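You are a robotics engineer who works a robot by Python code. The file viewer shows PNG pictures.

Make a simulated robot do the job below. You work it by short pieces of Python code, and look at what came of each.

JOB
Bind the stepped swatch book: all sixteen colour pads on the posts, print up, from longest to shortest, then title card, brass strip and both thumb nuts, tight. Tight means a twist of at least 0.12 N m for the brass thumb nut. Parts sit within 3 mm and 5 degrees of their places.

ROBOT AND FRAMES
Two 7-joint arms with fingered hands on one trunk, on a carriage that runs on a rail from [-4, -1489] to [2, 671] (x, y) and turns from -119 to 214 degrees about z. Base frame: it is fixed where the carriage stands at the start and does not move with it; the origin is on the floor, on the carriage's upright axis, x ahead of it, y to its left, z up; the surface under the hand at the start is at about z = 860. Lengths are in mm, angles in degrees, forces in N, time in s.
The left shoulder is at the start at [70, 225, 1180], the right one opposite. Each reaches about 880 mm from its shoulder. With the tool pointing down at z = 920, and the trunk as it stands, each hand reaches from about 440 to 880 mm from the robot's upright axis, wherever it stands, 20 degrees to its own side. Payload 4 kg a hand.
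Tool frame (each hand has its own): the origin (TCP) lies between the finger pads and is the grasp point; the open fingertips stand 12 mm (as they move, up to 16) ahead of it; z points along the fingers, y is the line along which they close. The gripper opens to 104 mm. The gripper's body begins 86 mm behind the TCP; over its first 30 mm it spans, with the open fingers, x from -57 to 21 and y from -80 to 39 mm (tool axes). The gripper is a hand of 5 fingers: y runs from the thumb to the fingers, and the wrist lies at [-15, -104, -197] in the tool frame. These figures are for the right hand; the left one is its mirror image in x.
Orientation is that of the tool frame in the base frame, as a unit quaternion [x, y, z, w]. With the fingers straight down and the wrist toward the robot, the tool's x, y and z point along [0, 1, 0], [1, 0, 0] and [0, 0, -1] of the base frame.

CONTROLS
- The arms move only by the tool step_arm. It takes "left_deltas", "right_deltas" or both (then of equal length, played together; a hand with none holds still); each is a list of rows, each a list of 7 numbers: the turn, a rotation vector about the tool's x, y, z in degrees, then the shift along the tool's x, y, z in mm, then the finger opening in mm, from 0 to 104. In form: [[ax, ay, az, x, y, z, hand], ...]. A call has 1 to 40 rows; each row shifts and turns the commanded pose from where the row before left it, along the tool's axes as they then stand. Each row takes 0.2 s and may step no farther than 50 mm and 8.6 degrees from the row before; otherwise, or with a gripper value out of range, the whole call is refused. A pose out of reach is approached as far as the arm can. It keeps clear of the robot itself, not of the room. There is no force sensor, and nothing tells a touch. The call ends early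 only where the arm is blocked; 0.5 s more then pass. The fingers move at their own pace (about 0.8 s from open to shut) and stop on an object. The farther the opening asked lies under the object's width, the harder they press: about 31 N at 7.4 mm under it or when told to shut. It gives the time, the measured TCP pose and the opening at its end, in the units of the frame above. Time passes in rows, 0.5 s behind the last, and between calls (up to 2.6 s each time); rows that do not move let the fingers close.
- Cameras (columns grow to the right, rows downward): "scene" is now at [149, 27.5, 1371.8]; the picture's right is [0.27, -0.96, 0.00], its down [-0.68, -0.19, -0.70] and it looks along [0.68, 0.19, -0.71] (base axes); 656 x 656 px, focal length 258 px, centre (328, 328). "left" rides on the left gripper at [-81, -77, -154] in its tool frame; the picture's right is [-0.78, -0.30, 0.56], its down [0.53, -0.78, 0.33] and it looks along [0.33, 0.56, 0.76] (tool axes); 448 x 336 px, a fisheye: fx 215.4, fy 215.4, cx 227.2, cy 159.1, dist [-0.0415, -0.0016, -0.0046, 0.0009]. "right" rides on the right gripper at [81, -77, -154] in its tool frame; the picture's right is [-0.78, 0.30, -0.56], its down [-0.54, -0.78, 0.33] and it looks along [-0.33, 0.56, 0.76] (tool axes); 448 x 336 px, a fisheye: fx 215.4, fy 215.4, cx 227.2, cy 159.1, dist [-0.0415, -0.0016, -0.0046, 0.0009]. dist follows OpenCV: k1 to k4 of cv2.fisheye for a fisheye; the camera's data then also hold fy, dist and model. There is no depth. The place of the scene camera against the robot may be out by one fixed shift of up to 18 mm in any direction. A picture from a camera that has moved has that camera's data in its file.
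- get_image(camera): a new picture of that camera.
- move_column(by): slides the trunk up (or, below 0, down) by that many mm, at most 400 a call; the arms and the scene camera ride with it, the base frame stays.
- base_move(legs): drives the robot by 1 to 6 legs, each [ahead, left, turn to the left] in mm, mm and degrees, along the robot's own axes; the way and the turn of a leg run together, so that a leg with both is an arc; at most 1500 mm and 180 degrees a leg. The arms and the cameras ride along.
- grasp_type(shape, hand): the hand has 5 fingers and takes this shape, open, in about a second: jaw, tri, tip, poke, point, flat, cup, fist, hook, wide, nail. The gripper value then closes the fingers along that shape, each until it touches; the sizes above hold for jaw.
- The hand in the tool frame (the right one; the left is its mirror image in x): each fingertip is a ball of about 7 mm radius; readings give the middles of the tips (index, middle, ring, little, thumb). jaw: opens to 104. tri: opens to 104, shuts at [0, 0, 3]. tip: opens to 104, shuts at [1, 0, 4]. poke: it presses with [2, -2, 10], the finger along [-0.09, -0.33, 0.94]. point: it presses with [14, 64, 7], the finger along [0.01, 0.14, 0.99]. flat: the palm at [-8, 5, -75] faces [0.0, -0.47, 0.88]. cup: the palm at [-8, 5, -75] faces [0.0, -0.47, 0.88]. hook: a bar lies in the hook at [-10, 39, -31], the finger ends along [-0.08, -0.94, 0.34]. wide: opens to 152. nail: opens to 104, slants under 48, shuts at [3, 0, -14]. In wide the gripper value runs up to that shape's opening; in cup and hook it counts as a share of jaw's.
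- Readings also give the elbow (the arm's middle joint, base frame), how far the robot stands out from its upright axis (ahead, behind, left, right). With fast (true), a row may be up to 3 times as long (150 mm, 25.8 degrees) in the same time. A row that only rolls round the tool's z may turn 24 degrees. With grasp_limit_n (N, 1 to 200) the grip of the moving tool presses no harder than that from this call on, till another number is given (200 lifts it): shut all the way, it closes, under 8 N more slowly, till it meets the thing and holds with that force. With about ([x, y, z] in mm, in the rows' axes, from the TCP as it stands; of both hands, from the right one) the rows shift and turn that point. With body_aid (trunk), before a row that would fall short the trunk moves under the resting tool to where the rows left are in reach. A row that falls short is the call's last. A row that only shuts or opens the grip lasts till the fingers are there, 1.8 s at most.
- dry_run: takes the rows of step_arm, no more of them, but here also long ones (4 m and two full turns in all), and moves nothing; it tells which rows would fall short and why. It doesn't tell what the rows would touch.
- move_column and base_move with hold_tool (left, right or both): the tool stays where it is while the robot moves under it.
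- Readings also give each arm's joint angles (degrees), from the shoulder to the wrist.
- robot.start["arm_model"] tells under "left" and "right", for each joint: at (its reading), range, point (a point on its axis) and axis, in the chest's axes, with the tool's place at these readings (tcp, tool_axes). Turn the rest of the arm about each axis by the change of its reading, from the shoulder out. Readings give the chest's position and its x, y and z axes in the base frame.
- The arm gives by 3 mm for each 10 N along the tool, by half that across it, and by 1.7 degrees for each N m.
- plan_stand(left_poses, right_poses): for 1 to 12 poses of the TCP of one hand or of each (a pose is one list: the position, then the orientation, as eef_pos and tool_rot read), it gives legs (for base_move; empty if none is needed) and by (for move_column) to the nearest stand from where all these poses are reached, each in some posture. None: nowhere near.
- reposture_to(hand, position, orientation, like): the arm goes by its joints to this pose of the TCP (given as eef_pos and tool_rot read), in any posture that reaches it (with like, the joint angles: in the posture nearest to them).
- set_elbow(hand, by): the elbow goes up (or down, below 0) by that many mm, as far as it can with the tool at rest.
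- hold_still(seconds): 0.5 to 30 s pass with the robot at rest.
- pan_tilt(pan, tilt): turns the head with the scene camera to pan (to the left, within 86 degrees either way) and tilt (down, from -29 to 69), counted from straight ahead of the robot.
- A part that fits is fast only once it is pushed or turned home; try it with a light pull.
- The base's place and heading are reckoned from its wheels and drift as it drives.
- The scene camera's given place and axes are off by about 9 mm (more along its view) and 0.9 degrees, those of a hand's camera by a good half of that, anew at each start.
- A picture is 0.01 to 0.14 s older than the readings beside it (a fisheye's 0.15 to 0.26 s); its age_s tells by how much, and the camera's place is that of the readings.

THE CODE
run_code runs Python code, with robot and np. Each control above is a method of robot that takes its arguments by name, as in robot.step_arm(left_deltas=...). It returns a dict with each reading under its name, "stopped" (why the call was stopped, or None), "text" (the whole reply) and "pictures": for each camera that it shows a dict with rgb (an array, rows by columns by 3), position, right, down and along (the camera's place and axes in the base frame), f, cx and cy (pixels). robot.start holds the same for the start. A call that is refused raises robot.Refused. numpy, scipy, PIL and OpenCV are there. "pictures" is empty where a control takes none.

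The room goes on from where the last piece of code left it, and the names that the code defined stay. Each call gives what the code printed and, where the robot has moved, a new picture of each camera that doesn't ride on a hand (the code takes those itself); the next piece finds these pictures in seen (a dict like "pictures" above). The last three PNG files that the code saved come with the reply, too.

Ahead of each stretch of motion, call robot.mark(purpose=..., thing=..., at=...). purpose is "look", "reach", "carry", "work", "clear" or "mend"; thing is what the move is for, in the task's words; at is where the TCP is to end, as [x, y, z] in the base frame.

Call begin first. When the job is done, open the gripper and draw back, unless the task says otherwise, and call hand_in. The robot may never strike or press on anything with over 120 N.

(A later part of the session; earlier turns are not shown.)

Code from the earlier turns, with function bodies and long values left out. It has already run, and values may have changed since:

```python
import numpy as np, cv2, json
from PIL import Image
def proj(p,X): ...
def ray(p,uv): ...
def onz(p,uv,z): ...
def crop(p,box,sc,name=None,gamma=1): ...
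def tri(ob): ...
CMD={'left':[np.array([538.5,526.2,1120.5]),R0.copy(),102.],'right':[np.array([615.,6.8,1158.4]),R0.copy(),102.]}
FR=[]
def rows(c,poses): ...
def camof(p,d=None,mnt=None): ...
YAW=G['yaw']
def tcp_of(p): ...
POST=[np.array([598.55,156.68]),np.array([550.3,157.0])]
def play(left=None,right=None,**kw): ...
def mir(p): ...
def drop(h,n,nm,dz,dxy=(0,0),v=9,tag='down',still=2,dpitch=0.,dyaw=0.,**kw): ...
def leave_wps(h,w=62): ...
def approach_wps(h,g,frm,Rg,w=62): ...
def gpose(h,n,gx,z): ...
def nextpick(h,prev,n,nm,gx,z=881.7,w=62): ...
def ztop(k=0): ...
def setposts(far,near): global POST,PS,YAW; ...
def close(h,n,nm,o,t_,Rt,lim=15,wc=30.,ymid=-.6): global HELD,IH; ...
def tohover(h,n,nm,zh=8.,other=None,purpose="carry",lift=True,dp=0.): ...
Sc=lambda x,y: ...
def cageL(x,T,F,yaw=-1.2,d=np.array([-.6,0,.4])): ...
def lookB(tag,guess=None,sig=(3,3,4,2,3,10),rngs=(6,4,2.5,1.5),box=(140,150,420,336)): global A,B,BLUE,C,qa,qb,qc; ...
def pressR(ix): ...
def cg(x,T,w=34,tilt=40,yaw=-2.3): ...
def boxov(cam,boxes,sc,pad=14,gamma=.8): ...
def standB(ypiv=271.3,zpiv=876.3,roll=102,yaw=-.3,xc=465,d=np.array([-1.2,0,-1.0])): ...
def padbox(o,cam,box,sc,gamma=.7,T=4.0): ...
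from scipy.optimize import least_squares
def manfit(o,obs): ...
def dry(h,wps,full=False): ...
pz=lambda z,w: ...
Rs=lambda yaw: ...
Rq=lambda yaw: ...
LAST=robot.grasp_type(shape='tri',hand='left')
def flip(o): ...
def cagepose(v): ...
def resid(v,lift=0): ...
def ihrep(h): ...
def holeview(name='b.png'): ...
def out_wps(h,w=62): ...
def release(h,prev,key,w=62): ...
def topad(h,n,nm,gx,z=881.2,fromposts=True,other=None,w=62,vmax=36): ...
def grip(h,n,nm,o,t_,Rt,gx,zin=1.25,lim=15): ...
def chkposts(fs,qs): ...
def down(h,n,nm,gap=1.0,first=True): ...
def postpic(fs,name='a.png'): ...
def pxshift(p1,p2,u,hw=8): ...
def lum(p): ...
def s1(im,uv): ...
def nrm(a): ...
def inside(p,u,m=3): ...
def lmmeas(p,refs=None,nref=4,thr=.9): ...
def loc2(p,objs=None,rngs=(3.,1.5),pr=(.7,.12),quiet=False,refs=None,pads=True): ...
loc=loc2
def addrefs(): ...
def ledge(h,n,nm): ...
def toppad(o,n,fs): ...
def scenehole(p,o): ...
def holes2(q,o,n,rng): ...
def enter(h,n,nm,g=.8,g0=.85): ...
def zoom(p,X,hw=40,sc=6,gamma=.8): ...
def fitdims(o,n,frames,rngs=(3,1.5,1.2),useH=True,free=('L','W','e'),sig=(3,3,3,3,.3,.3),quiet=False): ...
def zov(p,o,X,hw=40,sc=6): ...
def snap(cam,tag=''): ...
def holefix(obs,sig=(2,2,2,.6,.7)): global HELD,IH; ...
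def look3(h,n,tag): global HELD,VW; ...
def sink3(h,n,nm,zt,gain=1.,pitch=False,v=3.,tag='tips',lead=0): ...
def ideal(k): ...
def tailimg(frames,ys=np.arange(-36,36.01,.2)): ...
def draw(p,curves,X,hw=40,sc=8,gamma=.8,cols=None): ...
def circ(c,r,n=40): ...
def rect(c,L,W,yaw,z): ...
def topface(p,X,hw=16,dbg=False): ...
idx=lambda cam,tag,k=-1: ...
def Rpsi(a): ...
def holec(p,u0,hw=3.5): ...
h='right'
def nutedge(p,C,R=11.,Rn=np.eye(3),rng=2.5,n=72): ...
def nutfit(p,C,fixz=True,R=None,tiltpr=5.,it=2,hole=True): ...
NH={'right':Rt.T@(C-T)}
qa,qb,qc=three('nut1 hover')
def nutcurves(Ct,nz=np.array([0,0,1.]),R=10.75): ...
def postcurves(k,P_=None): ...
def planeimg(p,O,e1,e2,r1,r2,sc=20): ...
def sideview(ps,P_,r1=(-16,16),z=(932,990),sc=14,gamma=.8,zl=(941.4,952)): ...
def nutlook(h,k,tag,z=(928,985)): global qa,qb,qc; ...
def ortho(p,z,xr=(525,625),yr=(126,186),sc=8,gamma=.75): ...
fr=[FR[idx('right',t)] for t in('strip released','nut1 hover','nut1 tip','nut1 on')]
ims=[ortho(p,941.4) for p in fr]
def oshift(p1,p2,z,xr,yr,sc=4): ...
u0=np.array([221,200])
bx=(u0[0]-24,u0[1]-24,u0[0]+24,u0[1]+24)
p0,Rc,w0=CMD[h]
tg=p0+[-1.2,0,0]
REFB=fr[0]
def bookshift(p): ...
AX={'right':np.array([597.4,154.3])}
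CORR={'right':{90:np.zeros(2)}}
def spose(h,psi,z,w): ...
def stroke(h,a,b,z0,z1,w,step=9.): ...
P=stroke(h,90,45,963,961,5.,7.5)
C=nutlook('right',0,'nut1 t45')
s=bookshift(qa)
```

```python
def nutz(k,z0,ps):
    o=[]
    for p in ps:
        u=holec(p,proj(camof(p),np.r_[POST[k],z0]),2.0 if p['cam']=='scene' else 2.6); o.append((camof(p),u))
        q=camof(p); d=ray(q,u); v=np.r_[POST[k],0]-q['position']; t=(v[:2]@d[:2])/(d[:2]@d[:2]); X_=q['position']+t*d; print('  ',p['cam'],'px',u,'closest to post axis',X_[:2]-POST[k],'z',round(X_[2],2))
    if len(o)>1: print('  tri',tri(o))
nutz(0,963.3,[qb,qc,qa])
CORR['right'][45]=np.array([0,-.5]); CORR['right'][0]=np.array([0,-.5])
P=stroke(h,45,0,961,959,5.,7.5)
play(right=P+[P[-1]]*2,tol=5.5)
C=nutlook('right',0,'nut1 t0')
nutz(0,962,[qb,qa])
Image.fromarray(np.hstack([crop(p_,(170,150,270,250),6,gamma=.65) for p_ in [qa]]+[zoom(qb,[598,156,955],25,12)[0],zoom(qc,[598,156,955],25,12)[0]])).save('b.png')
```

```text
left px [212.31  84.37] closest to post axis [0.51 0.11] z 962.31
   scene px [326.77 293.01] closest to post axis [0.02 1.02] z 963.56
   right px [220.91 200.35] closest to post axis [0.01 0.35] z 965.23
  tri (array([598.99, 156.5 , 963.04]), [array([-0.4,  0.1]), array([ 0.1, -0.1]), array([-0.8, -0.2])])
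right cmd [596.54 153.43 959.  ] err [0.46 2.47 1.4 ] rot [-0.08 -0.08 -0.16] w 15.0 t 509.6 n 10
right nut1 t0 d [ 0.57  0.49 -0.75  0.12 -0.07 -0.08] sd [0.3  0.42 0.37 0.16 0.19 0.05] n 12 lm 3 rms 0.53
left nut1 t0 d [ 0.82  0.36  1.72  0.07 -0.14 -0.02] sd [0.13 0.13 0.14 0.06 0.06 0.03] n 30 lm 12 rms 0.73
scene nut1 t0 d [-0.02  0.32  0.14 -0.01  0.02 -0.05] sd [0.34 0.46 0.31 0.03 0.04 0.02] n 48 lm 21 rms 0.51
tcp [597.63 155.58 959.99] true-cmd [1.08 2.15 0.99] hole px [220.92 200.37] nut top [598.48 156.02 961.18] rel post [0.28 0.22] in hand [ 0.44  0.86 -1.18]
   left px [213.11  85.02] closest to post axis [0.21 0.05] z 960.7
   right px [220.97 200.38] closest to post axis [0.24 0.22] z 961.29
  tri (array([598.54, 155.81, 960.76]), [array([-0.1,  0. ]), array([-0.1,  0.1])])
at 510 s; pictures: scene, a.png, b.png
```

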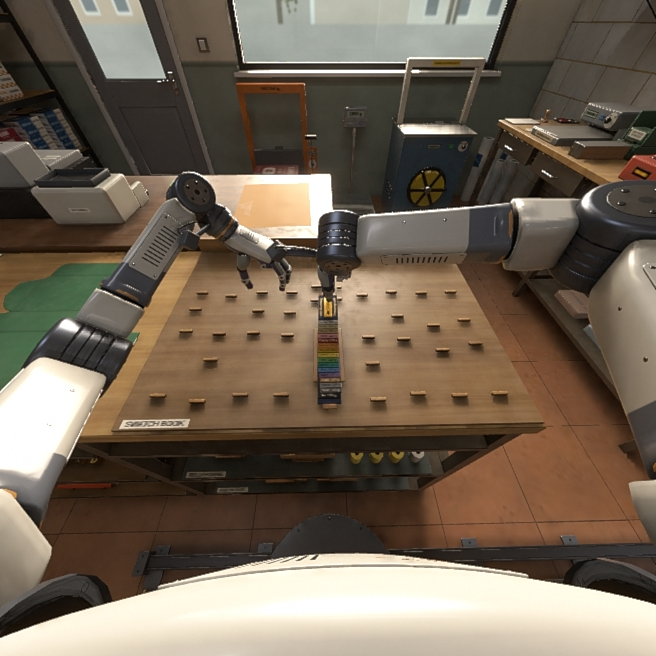

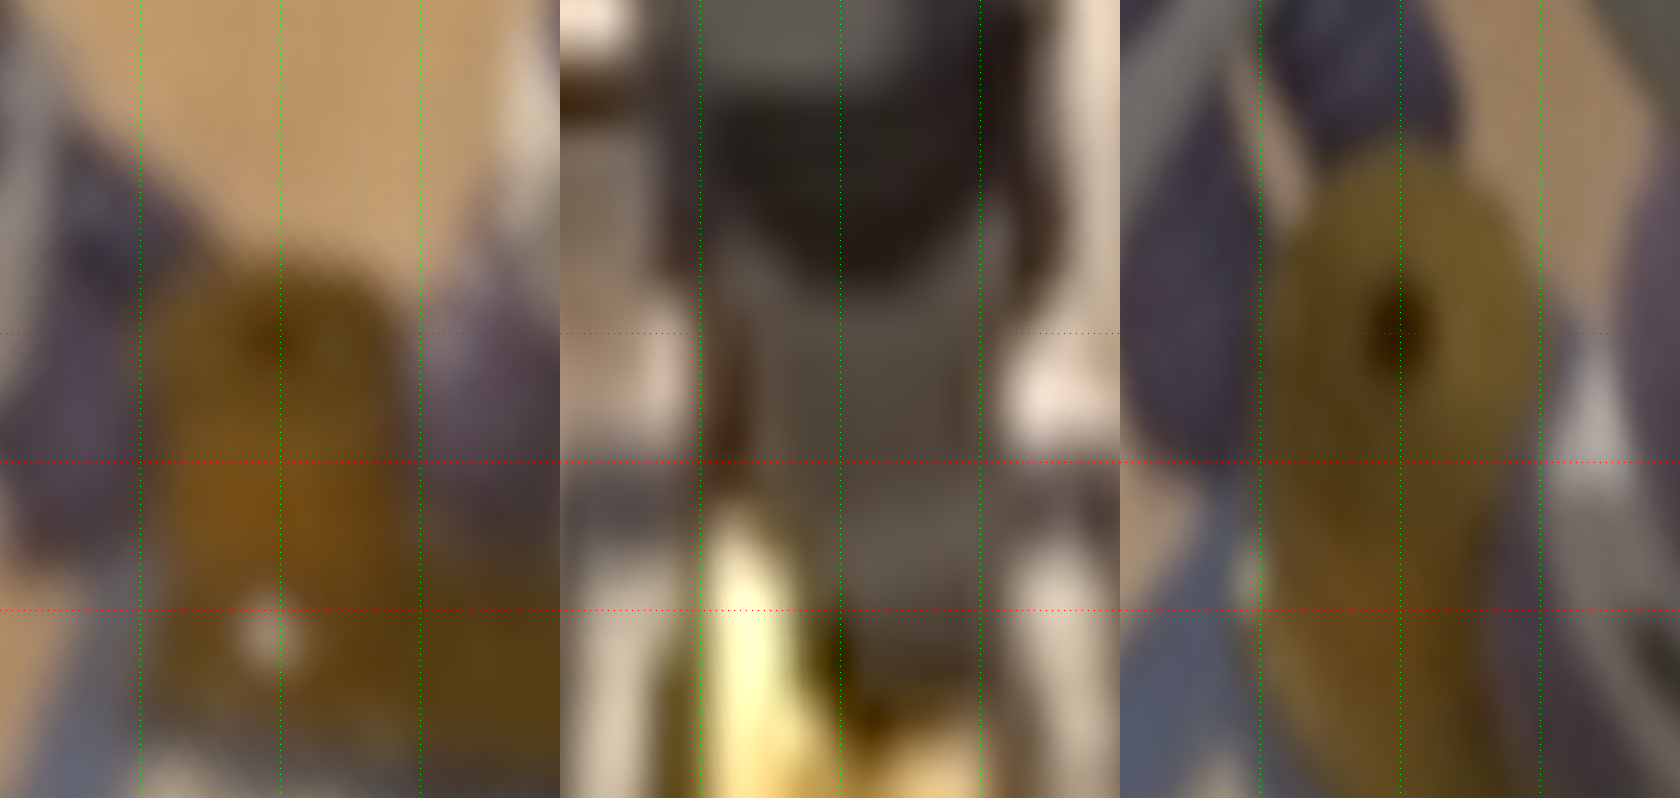

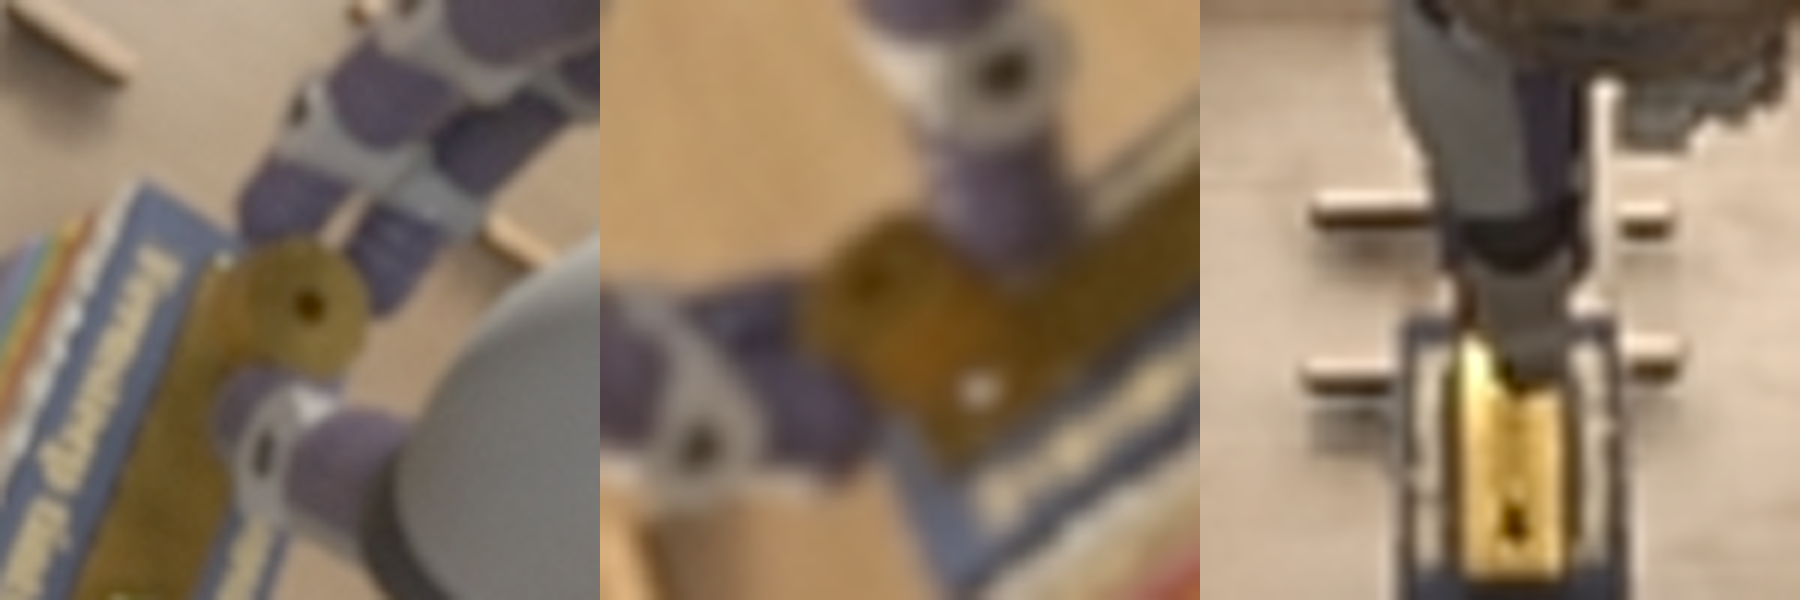

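```python
P=[spose(h,0,z,5.) for z in(958,957,956.2)]
play(right=P+[P[-1]]*2,tol=5.5)
C=nutlook('right',0,'nut1 t0 low')
nutz(0,959,[qb,qa])
Image.fromarray(np.hstack([crop(p_,(170,150,270,250),6,gamma=.65) for p_ in [qa]]+[zoom(qb,[598,156,955],25,12,.6)[0],zoom(qc,[598,156,955],25,12)[0]])).save('b.png')
```

```text
right cmd [596.54 153.43 956.2 ] err [-0.04  1.77  1.7 ] rot [-0.08 -0.08  0.08] w 15.1 t 511.1 n 5
right nut1 t0 low d [ 1.37  0.47 -1.27  0.12 -0.14  0.04] sd [0.3  0.42 0.37 0.16 0.19 0.05] n 12 lm 3 rms 0.74
left nut1 t0 low d [ 0.86  0.62  1.58 -0.   -0.15 -0.04] sd [0.13 0.13 0.14 0.06 0.06 0.03] n 28 lm 11 rms 0.66
scene nut1 t0 low d [-0.05  0.42  0.29 -0.01  0.03 -0.05] sd [0.32 0.45 0.31 0.03 0.04 0.02] n 62 lm 28 rms 0.59
tcp [597.95 155.45 957.75] true-cmd [1.41 2.02 1.55] hole px [221.16 200.9 ] nut top [598.49 155.51 958.93] rel post [ 0.29 -0.29] in hand [ 0.06  0.54 -1.18]
   left px [214.22  85.84] closest to post axis [-0.36 -0.08] z 958.65
   right px [221.24 200.91] closest to post axis [-0.01 -0.01] z 959.62
  tri (array([598.2 , 155.49, 958.72]), [array([-0.3,  0. ]), array([-0.3,  0.3])])
at 511 s; pictures: scene, a.png, b.png
```

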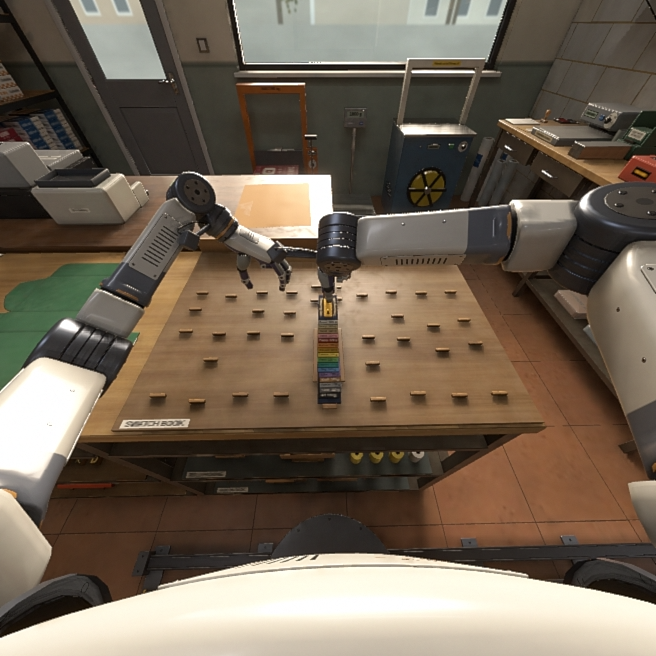

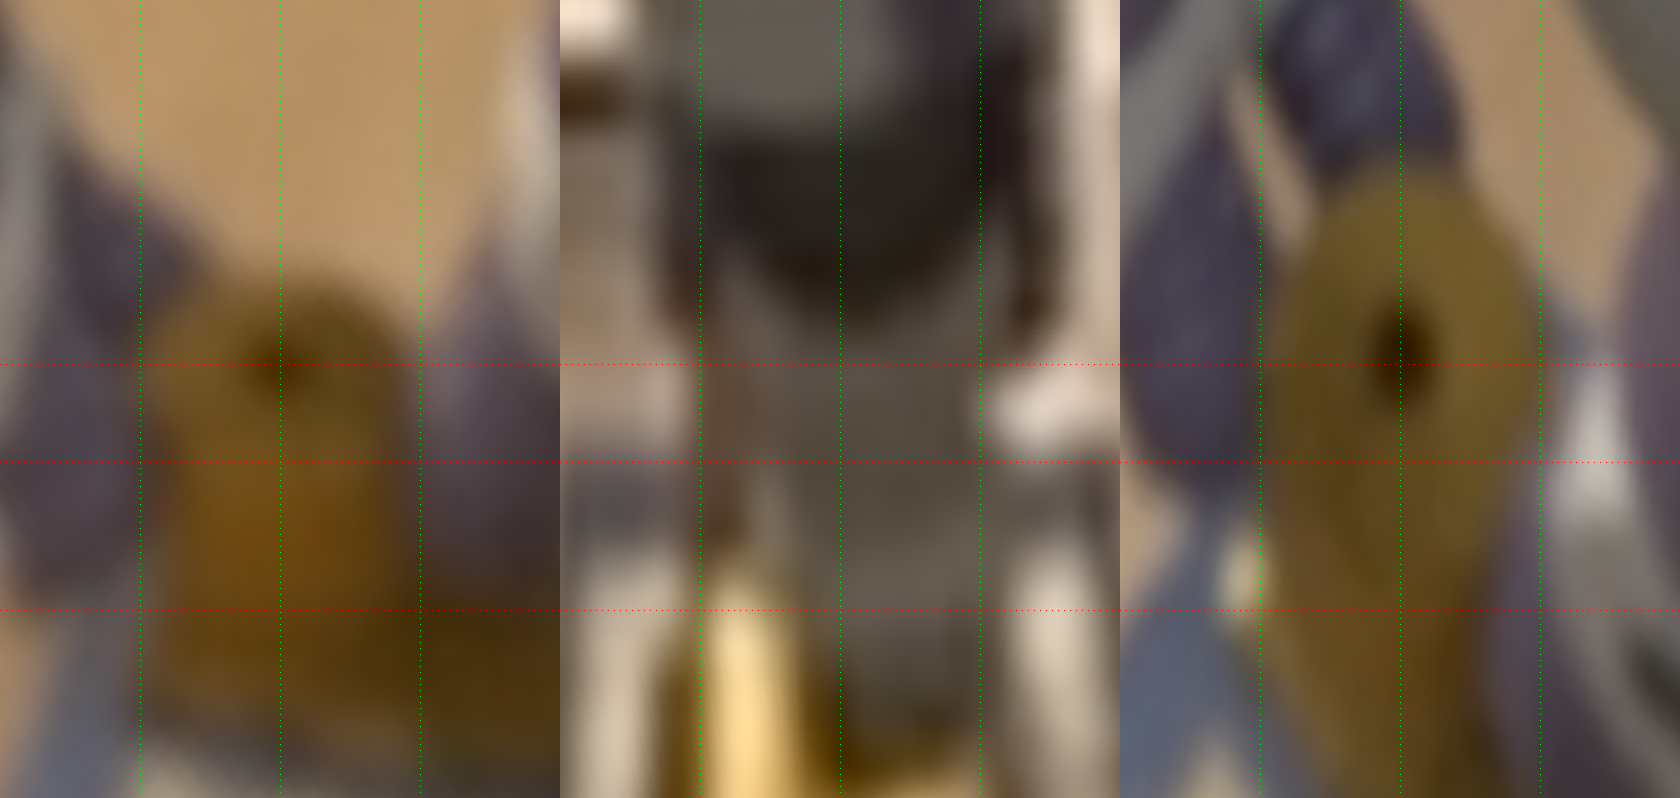

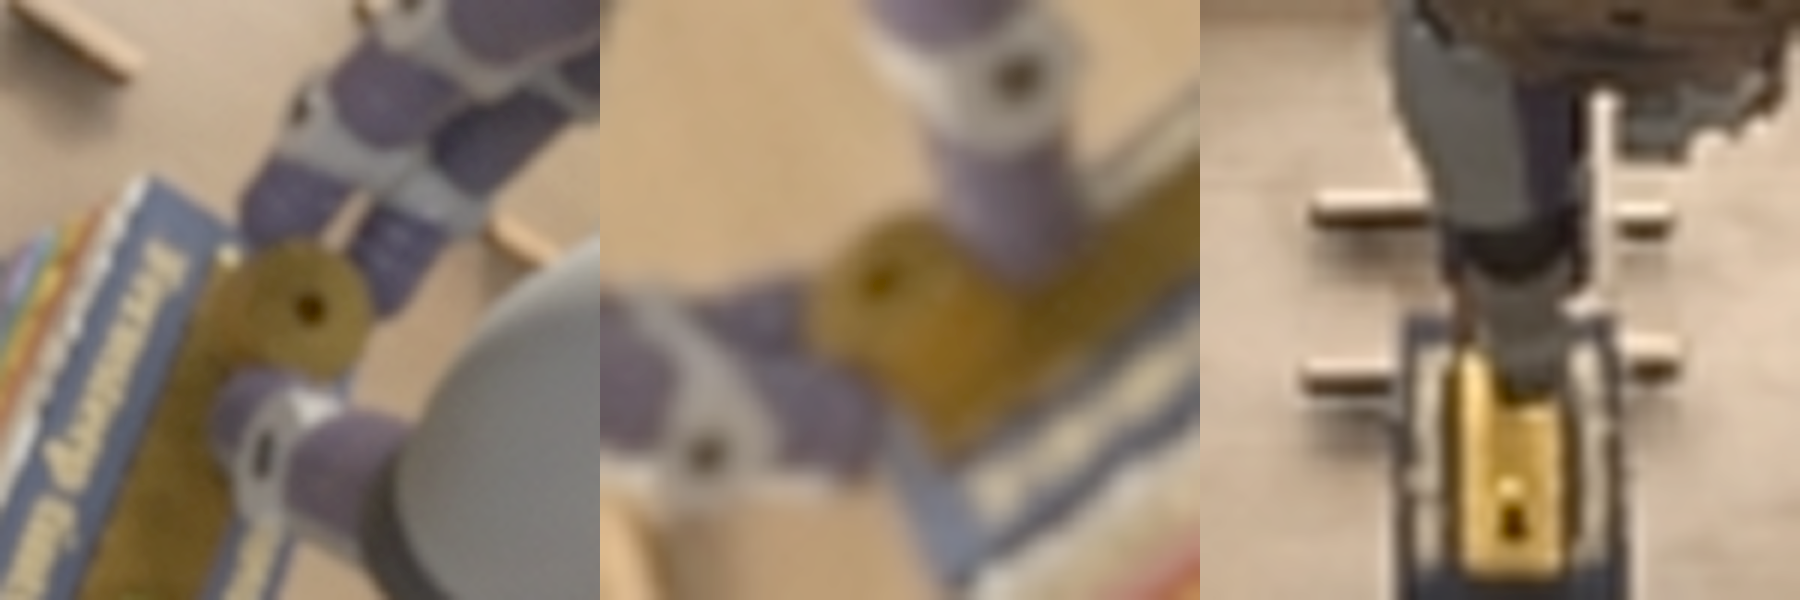

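```python
CORR['right'][0]=np.array([0.1,-.4]); CORR['right'][140]=np.zeros(2)
for b in (120,135,150,170):
    P=stroke(h,0,b,956.2,956.2,32,18)
    r=robot.dry_run(right_deltas=rows(CMD[h],P)); print(b,len(P),r['text'][:300])
print(LAST['text'])
```

```text
120 9 every row is in reach
right fingertips at the last pose, as now bent (base frame): [[584.0, 163.0, 955.0], [600.0, 171.0, 954.0], [623.0, 164.0, 1024.0], [634.0, 168.0, 1029.0], [607.0, 142.0, 955.0]]
135 10 every row is in reach
right fingertips at the last pose, as now bent (base frame): [[583.0, 159.0, 955.0], [596.0, 171.0, 954.0], [619.0, 170.0, 1024.0], [629.0, 177.0, 1029.0], [610.0, 145.0, 955.0]]
150 11 every row is in reach
right fingertips at the last pose, as now bent (base frame): [[582.0, 154.0, 955.0], [592.0, 170.0, 954.0], [615.0, 175.0, 1024.0], [623.0, 184.0, 1029.0], [612.0, 149.0, 955.0]]
170 12 right hand would fall short: row 11, 12 (row 11: the arm is stretched; short by 2.0 mm and 6.0 degrees; no clear posture reaches the last pose from here; it does with the tool turned by [-5.0, -30.0, 0.0] degrees about the base axes; with body_aid the robot looks for a place from which the rows are 
clock: 511.1
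left_eef_pos: [624.7, 303.7, 964.3]
left_tool_rot: [1.0, -0.003, 0.0, 0.0]
left_width: 61.8
left_shape: tri
left_fingertips: [[-7.4, 38.0, 3.9], [9.1, 37.7, 4.2], [25.3, -6.4, -55.9], [35.8, -7.5, -61.6], [0.1, -38.5, 3.0]]
left_joint angles: [63.7, 25.4, -40.6, 67.7, 84.9, -93.6, -58.6]
left_elbow: [359.8, 518.3, 1056.4]
right_eef_pos: [596.5, 155.2, 957.9]
right_tool_rot: [0.707, 0.708, 0.0, 0.001]
right_width: 15.1
right_shape: tri
right_fingertips: [[9.8, 13.8, 3.5], [-9.0, 13.3, 3.8], [-24.7, -3.5, -65.5], [-37.3, -6.2, -70.8], [-0.8, -14.5, 2.0]]
right_joint angles: [96.4, 19.3, -102.5, 96.3, 57.2, -72.9, 85.3]
right_elbow: [398.0, -160.7, 1211.3]
right joints allow a turn about the tool's z of: [120.0, -160.0]
trunk travel left (down, up): [-679.0, 261.0]
robot x, y, heading: [0.6, 157.6, 0.0]
stands out: [690.0, 228.0, 732.0, 1869.0]
chest position: [1.3, 158.4, 1180.8]
chest axes: [[1.0, -0.0008, 0.0004], [0.0008, 1.0, 0.0001], [-0.0004, -0.0001, 1.0]]
head pan, tilt: [0.1, 49.9]
at 511 s; pictures: scene
```

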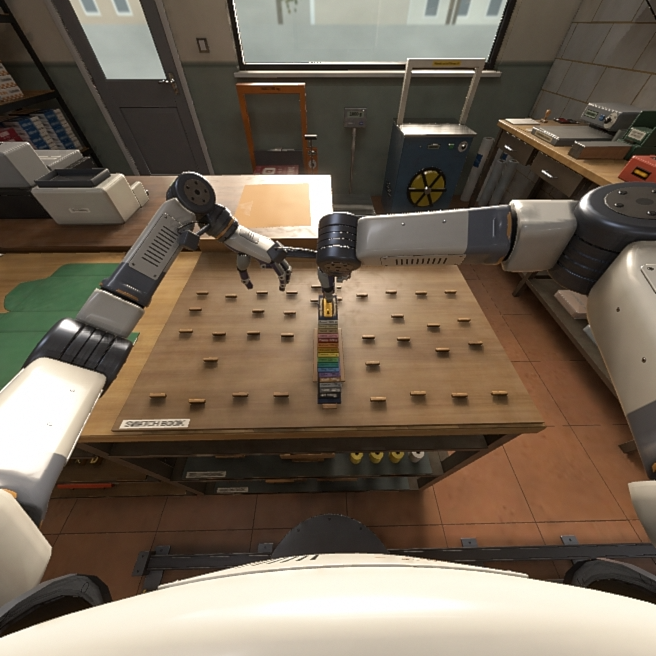

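```python
play(right=[spose(h,0,956.4,32)],tol=5.5)
pl=snap('left','nut1 free'); loc(pl,pr=(1.,.2),quiet=True); nutz(0,958.7,[pl])
P=stroke(h,0,135,956.4,956.2,32,14)
play(right=P+[P[-1]]*2,tol=5.5)
C=nutlook('right',0,'nut1 b135')
nutz(0,958.7,[qc,qa])
Image.fromarray(np.hstack([crop(p_,(170,150,270,250),6,gamma=.65) for p_ in [qa]]+[zoom(qb,[598,156,955],25,12,.6)[0],zoom(qc,[598,156,955],25,12)[0]])).save('b.png')
```

```text
right cmd [596.64 153.53 956.4 ] err [0.86 1.37 1.4 ] rot [-0.08 -0.08  0.  ] w 34.2 t 512.4 n 1
   left px [213.94  85.74] closest to post axis [0.04 0.01] z 958.73
right cmd [598.27 153.96 956.2 ] err [ 0.43 -0.36  1.9 ] rot [0.27 0.24 0.03] w 34.3 t 515.3 n 14
right nut1 b135 d [ 0.86  0.28 -0.21 -0.03 -0.05 -0.32] sd [0.4  0.33 0.45 0.17 0.18 0.09] n 12 lm 3 rms 0.62
left nut1 b135 d [ 0.79  1.    1.43  0.03 -0.13 -0.05] sd [0.13 0.13 0.14 0.06 0.06 0.03] n 30 lm 12 rms 0.71
scene nut1 b135 d [ 0.43 -0.22  0.15  0.04  0.09 -0.02] sd [0.44 0.6  0.41 0.04 0.05 0.03] n 34 lm 14 rms 0.64
tcp [597.47 153.71 957.52] true-cmd [-0.8  -0.25  1.32] hole px [223.71 202.12] nut top [598.79 156.09 958.71] rel post [0.59 0.29] in hand [-2.61  0.77 -1.18]
   scene px [327.01 294.92] closest to post axis [0.01 0.27] z 958.63
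   right px [223.72 202.06] closest to post axis [ 0.53 -0.03] z 959.19
  tri (array([598.67, 156.18, 958.36]), [array([-0.1, -0.1]), array([-0.2, -0. ])])
at 515 s; pictures: scene, a.png, b.png
```

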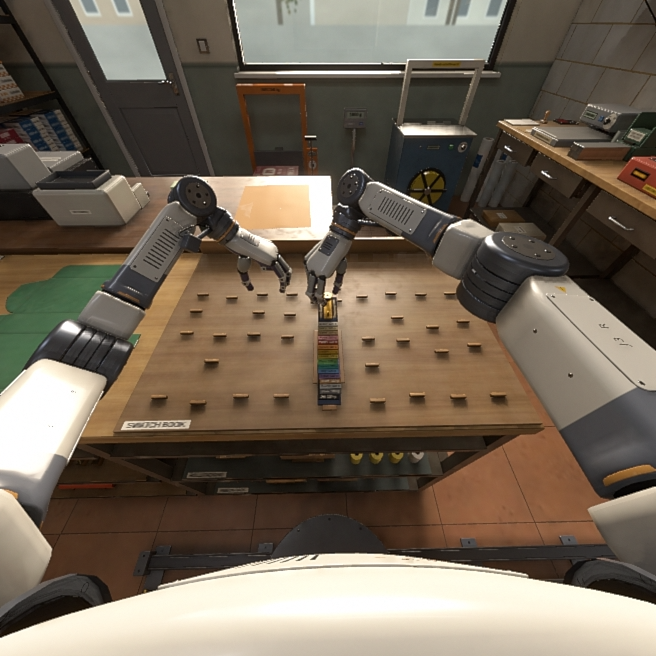

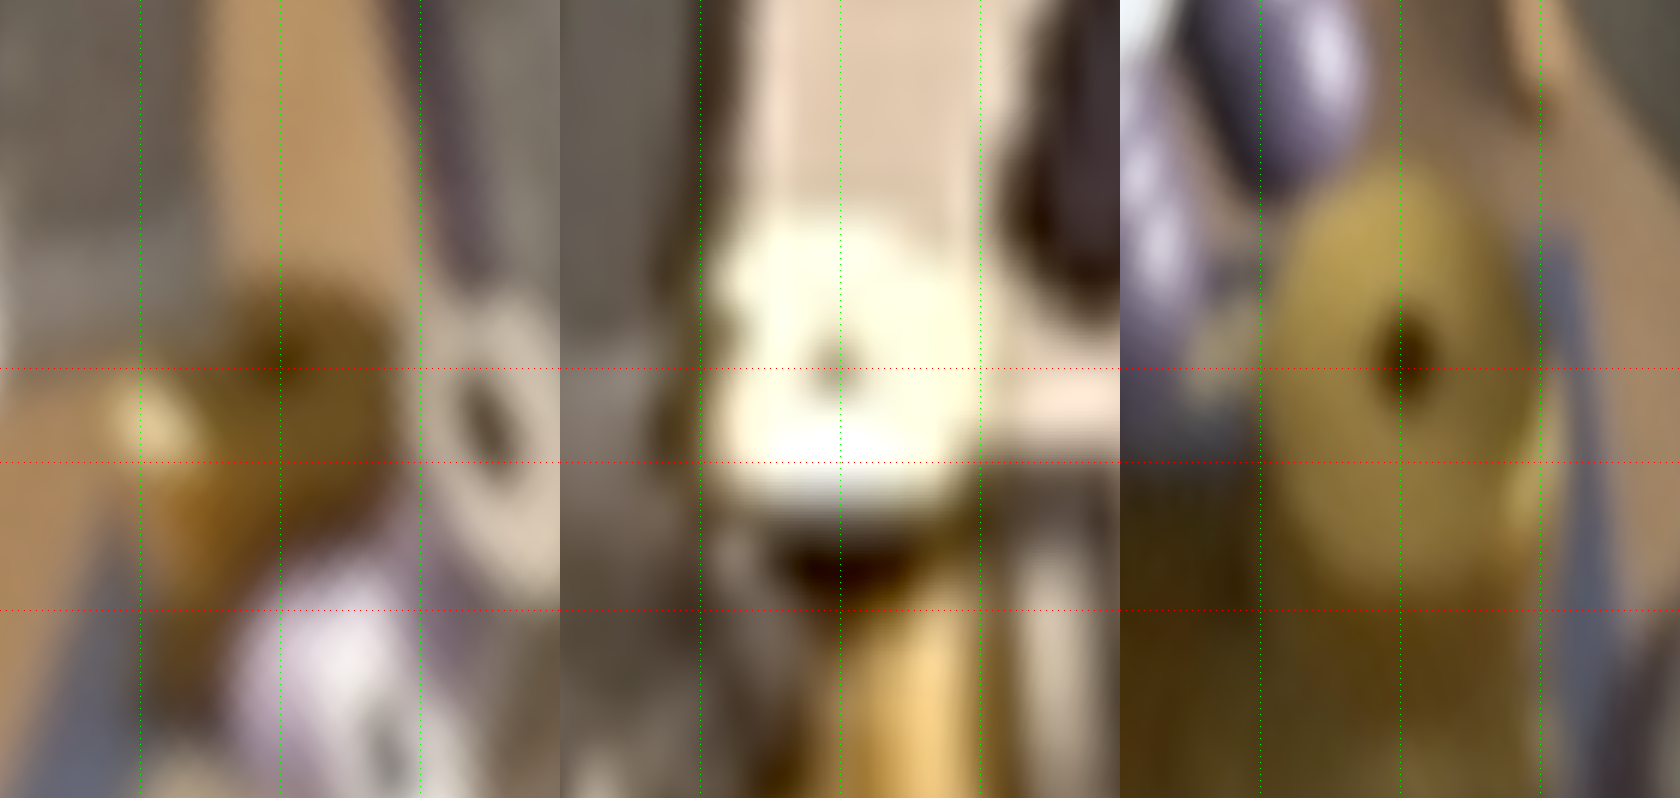

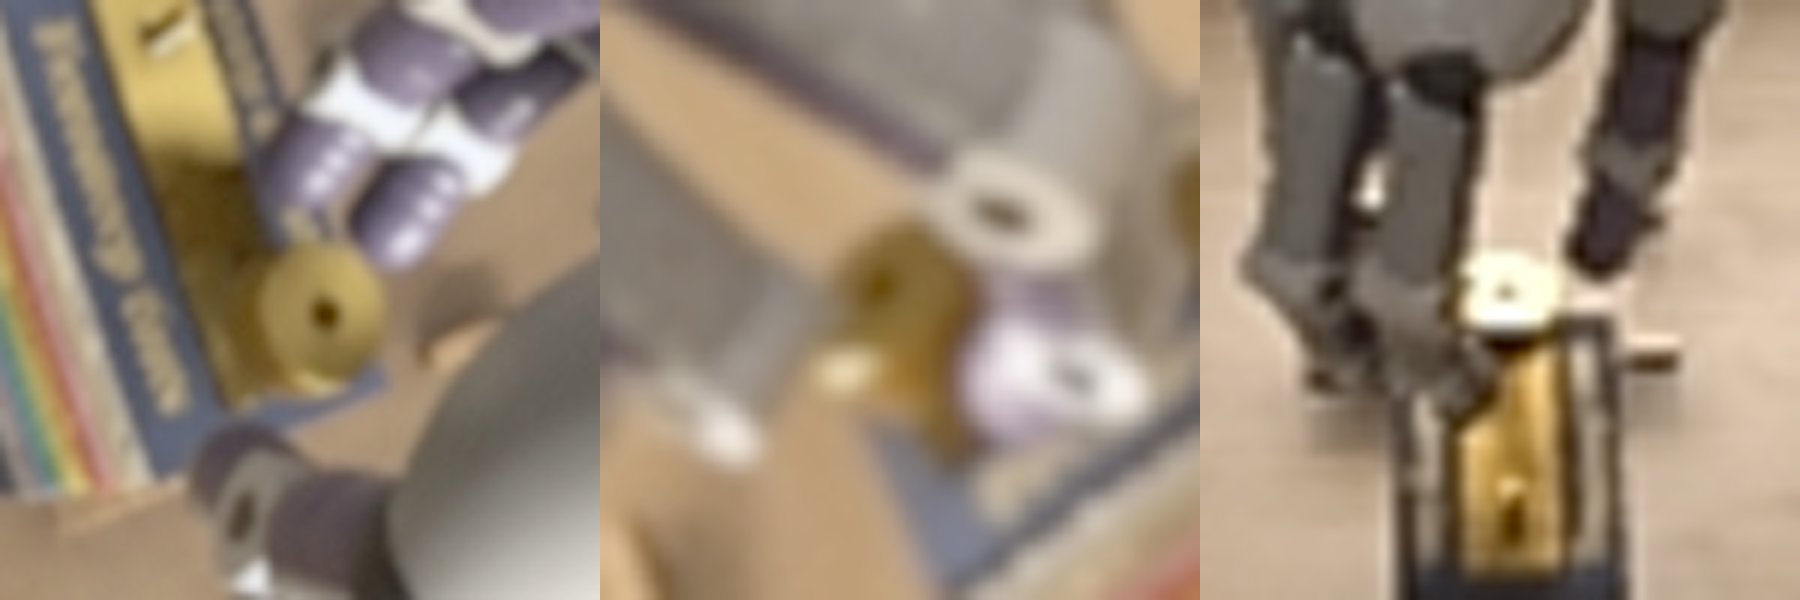

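```python
del CORR['right'][140]; CORR['right'][135]=np.array([1.9,2.1])
play(right=[spose(h,135,956.2,32)]*2,tol=5.5)
def inh(h,k,z,tag):
    p=snap(h,tag); p.setdefault('d',np.zeros(6)); u=holec(p,[221,200.4] if h=='right' else U0L,4.5); u=holec(p,u); T,Rt=tcp_of(p); q=camof(p)
    C=onz(q,u,T[2]-NH[h][2]); print(tag,'hole px',u,'in hand',(Rt.T@(C-T))[:2]); return p,u
inh(h,0,958.7,'b135 centred')
play(right=[spose(h,135,956.2,5.)],grasp_limit_n=15,tol=5.5)
P=stroke(h,135,90,956.2,954.6,5.,8)
play(right=P+[P[-1]]*2,tol=5.5)
C=nutlook('right',0,'nut1 s2 90')
nutz(0,958.7,[qc,qa]); print('book',bookshift(qa),LAST['right_fingertips'])
Image.fromarray(np.hstack([crop(p_,(170,150,270,250),6,gamma=.65) for p_ in [qa]]+[zoom(qb,[598,156,955],25,12,.6)[0],zoom(qc,[598,156,955],25,12)[0]])).save('b.png')
```

```text
right cmd [600.17 156.06 956.2 ] err [0.63 1.44 1.3 ] rot [ 0.23  0.34 -0.08] w 34.3 t 515.9 n 2
b135 centred hole px [221.84 200.9 ] in hand [-0.55  0.87]
right cmd [600.17 156.06 956.2 ] err [0.73 1.04 1.3 ] rot [ 0.23  0.34 -0.08] w 19.5 t 517.0 n 1
right cmd [597.77 153.44 954.6 ] err [2.63 1.26 2.6 ] rot [ 0.11 -0.11 -0.34] w 16.1 t 519.2 n 10
right nut1 s2 90 d [ 0.4   0.73 -1.42  0.01  0.    0.09] sd [0.2  0.24 0.22 0.08 0.1  0.03] n 20 lm 7 rms 0.81
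left nut1 s2 90 d [ 1.01  0.37  1.46 -0.02 -0.16 -0.06] sd [0.13 0.13 0.14 0.06 0.06 0.03] n 30 lm 12 rms 0.7
scene nut1 s2 90 d [ 0.04 -0.18  0.19  0.03  0.05 -0.02] sd [0.42 0.56 0.38 0.04 0.05 0.03] n 34 lm 14 rms 0.61
tcp [599.83 154.83 956.79] true-cmd [2.05 1.38 2.19] hole px [221.18 199.31] nut top [599.29 156.66 957.97] rel post [1.09 0.86] in hand [ 0.54  1.84 -1.18]
   scene px [327.15 294.53] closest to post axis [0.   0.17] z 958.95
   right px [221.17 199.3 ] closest to post axis [ 0.08 -0.09] z 959.94
  tri (array([598.71, 156.1 , 958.73]), [array([-0.1, -0.1]), array([-0.3,  0.1])])
book [-0.01 -0.11] [[8.5, 15.7, 3.4], [-8.9, 12.9, 1.6], [-24.8, -4.7, -65.4], [-37.0, -5.0, -70.6], [-1.2, -13.6, 2.0]]
at 519 s; pictures: scene, a.png, b.png
```

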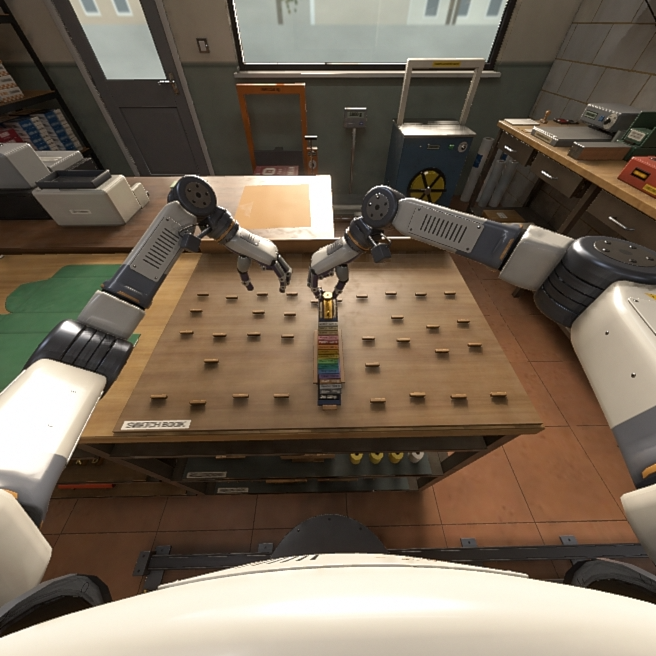

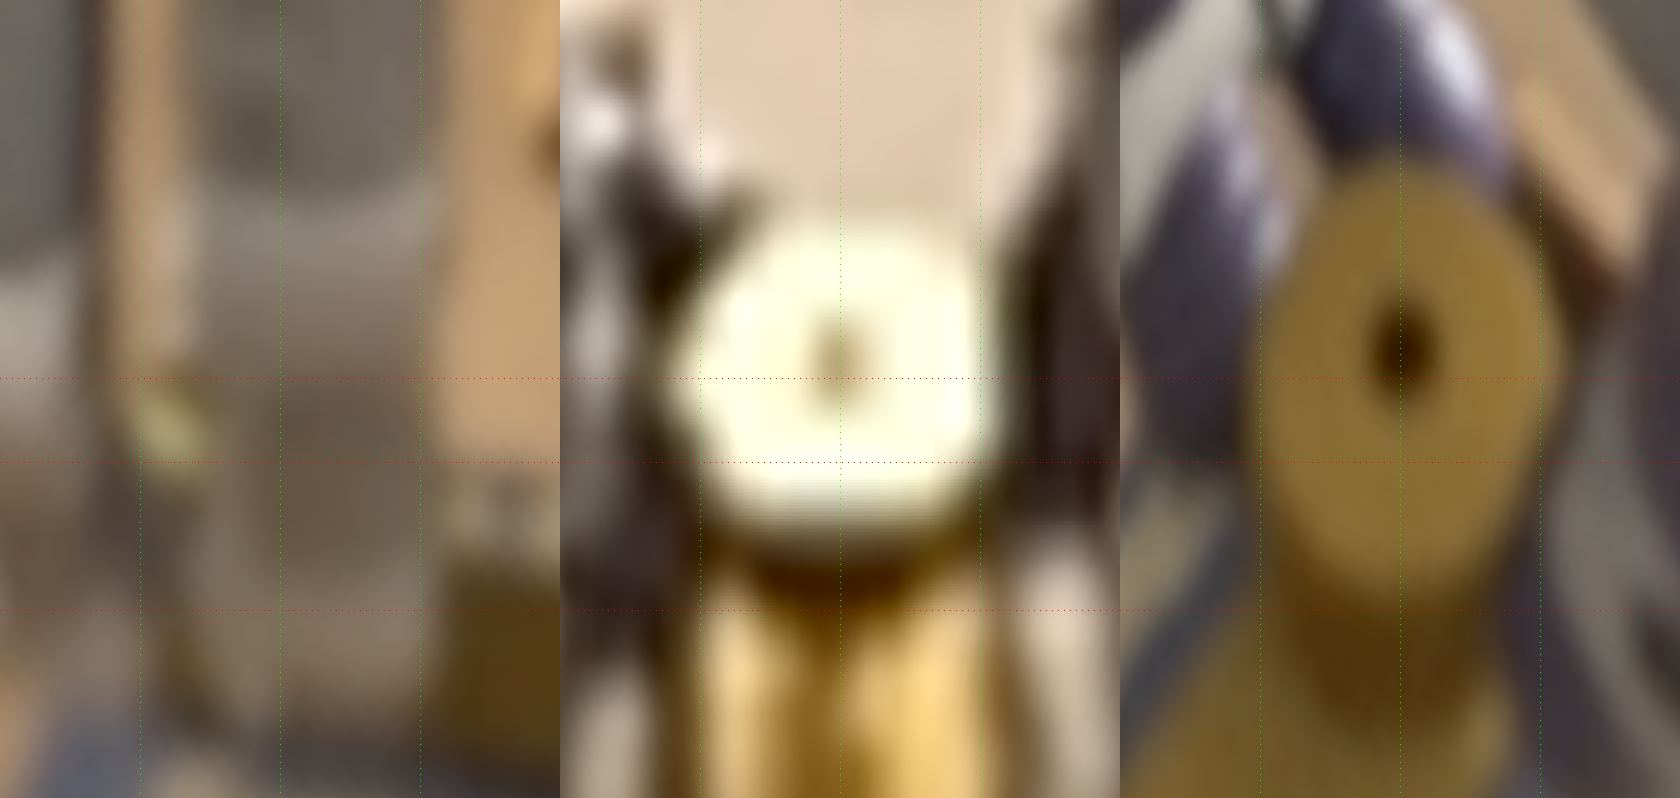

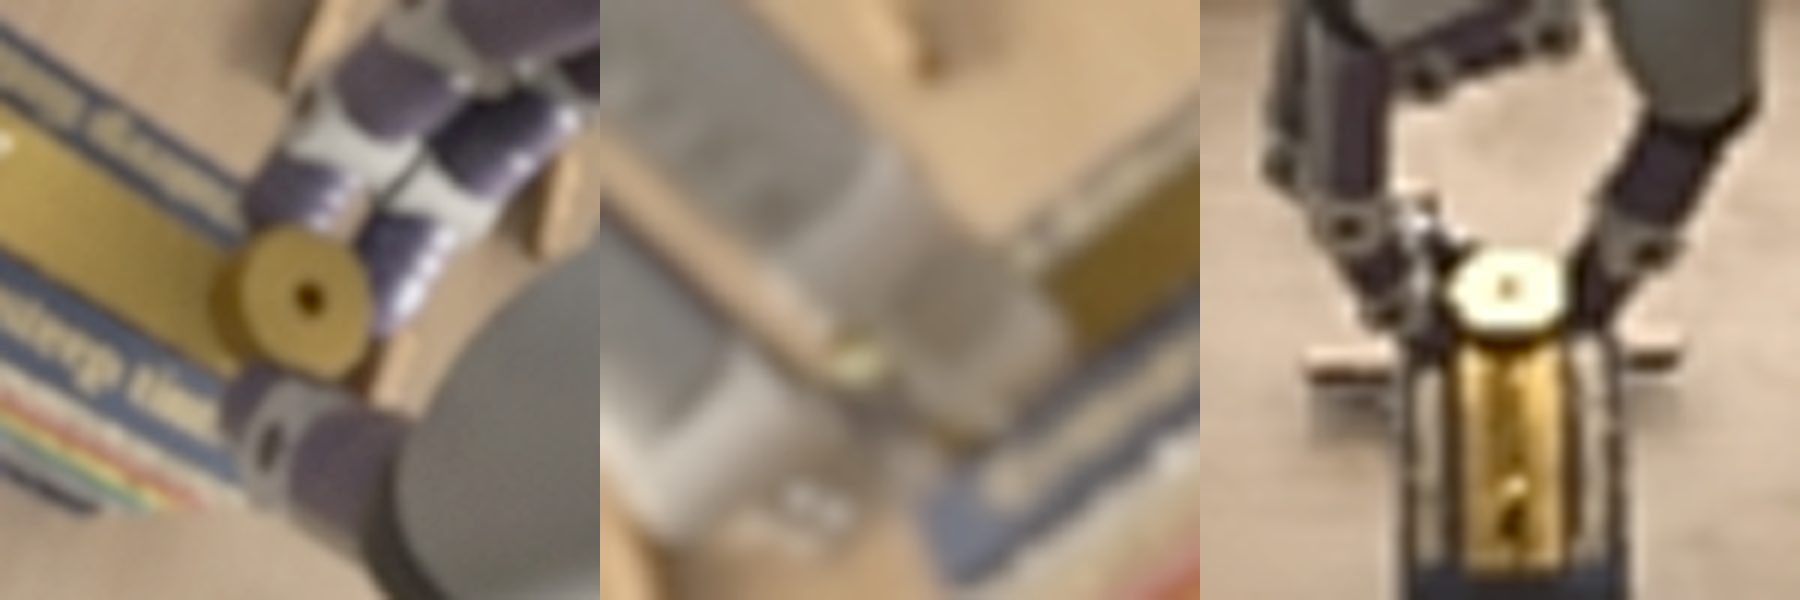

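```python
CORR['right'][90]=np.array([-.7,0.1])
P=stroke(h,90,0,954.6,954.4,5.,8.5)
play(right=P+[P[-1]]*2,tol=6)
C=nutlook('right',0,'nut1 s2 0')
nutz(0,958.5,[qb,qa]); print(LAST['right_fingertips'])
Image.fromarray(np.hstack([crop(p_,(170,150,270,250),6,gamma=.65) for p_ in [qa]]+[zoom(qb,[598,156,955],25,12,.6)[0],zoom(qc,[598,156,955],25,12)[0]])).save('b.png')
```

```text
right cmd [596.64 153.53 954.4 ] err [-1.44  2.37  2.6 ] rot [ 0.16  0.   -0.08] w 16.0 t 522.3 n 15
right nut1 s2 0 d [ 1.16  1.2  -1.42  0.14 -0.13  0.04] sd [0.3  0.42 0.38 0.16 0.19 0.05] n 12 lm 3 rms 0.8
left nut1 s2 0 d [ 0.66  0.76  1.54 -0.05 -0.17 -0.06] sd [0.13 0.14 0.14 0.07 0.06 0.03] n 28 lm 11 rms 0.75
scene nut1 s2 0 d [-0.19  0.12 -0.16  0.01 -0.01 -0.03] sd [0.31 0.45 0.3  0.03 0.04 0.02] n 64 lm 29 rms 0.56
tcp [596.79 155.64 956.77] true-cmd [0.15 2.11 2.37] hole px [219.94 198.41] nut top [598.77 157.55 957.95] rel post [0.57 1.75] in hand [ 1.92  1.98 -1.17]
   left px [214.56  87.15] closest to post axis [0.3  0.07] z 957.04
   right px [220.02 198.54] closest to post axis [1.07 1.05] z 956.76
  tri (array([598.22, 157.8 , 958.53]), [array([-0.1,  0. ]), array([-0.1,  0.2])])
[[8.5, 15.7, 3.4], [-9.2, 11.0, 1.8], [-24.8, -4.7, -65.4], [-37.0, -5.0, -70.6], [1.2, -13.9, 2.5]]
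at 522 s; pictures: scene, a.png, b.png
```

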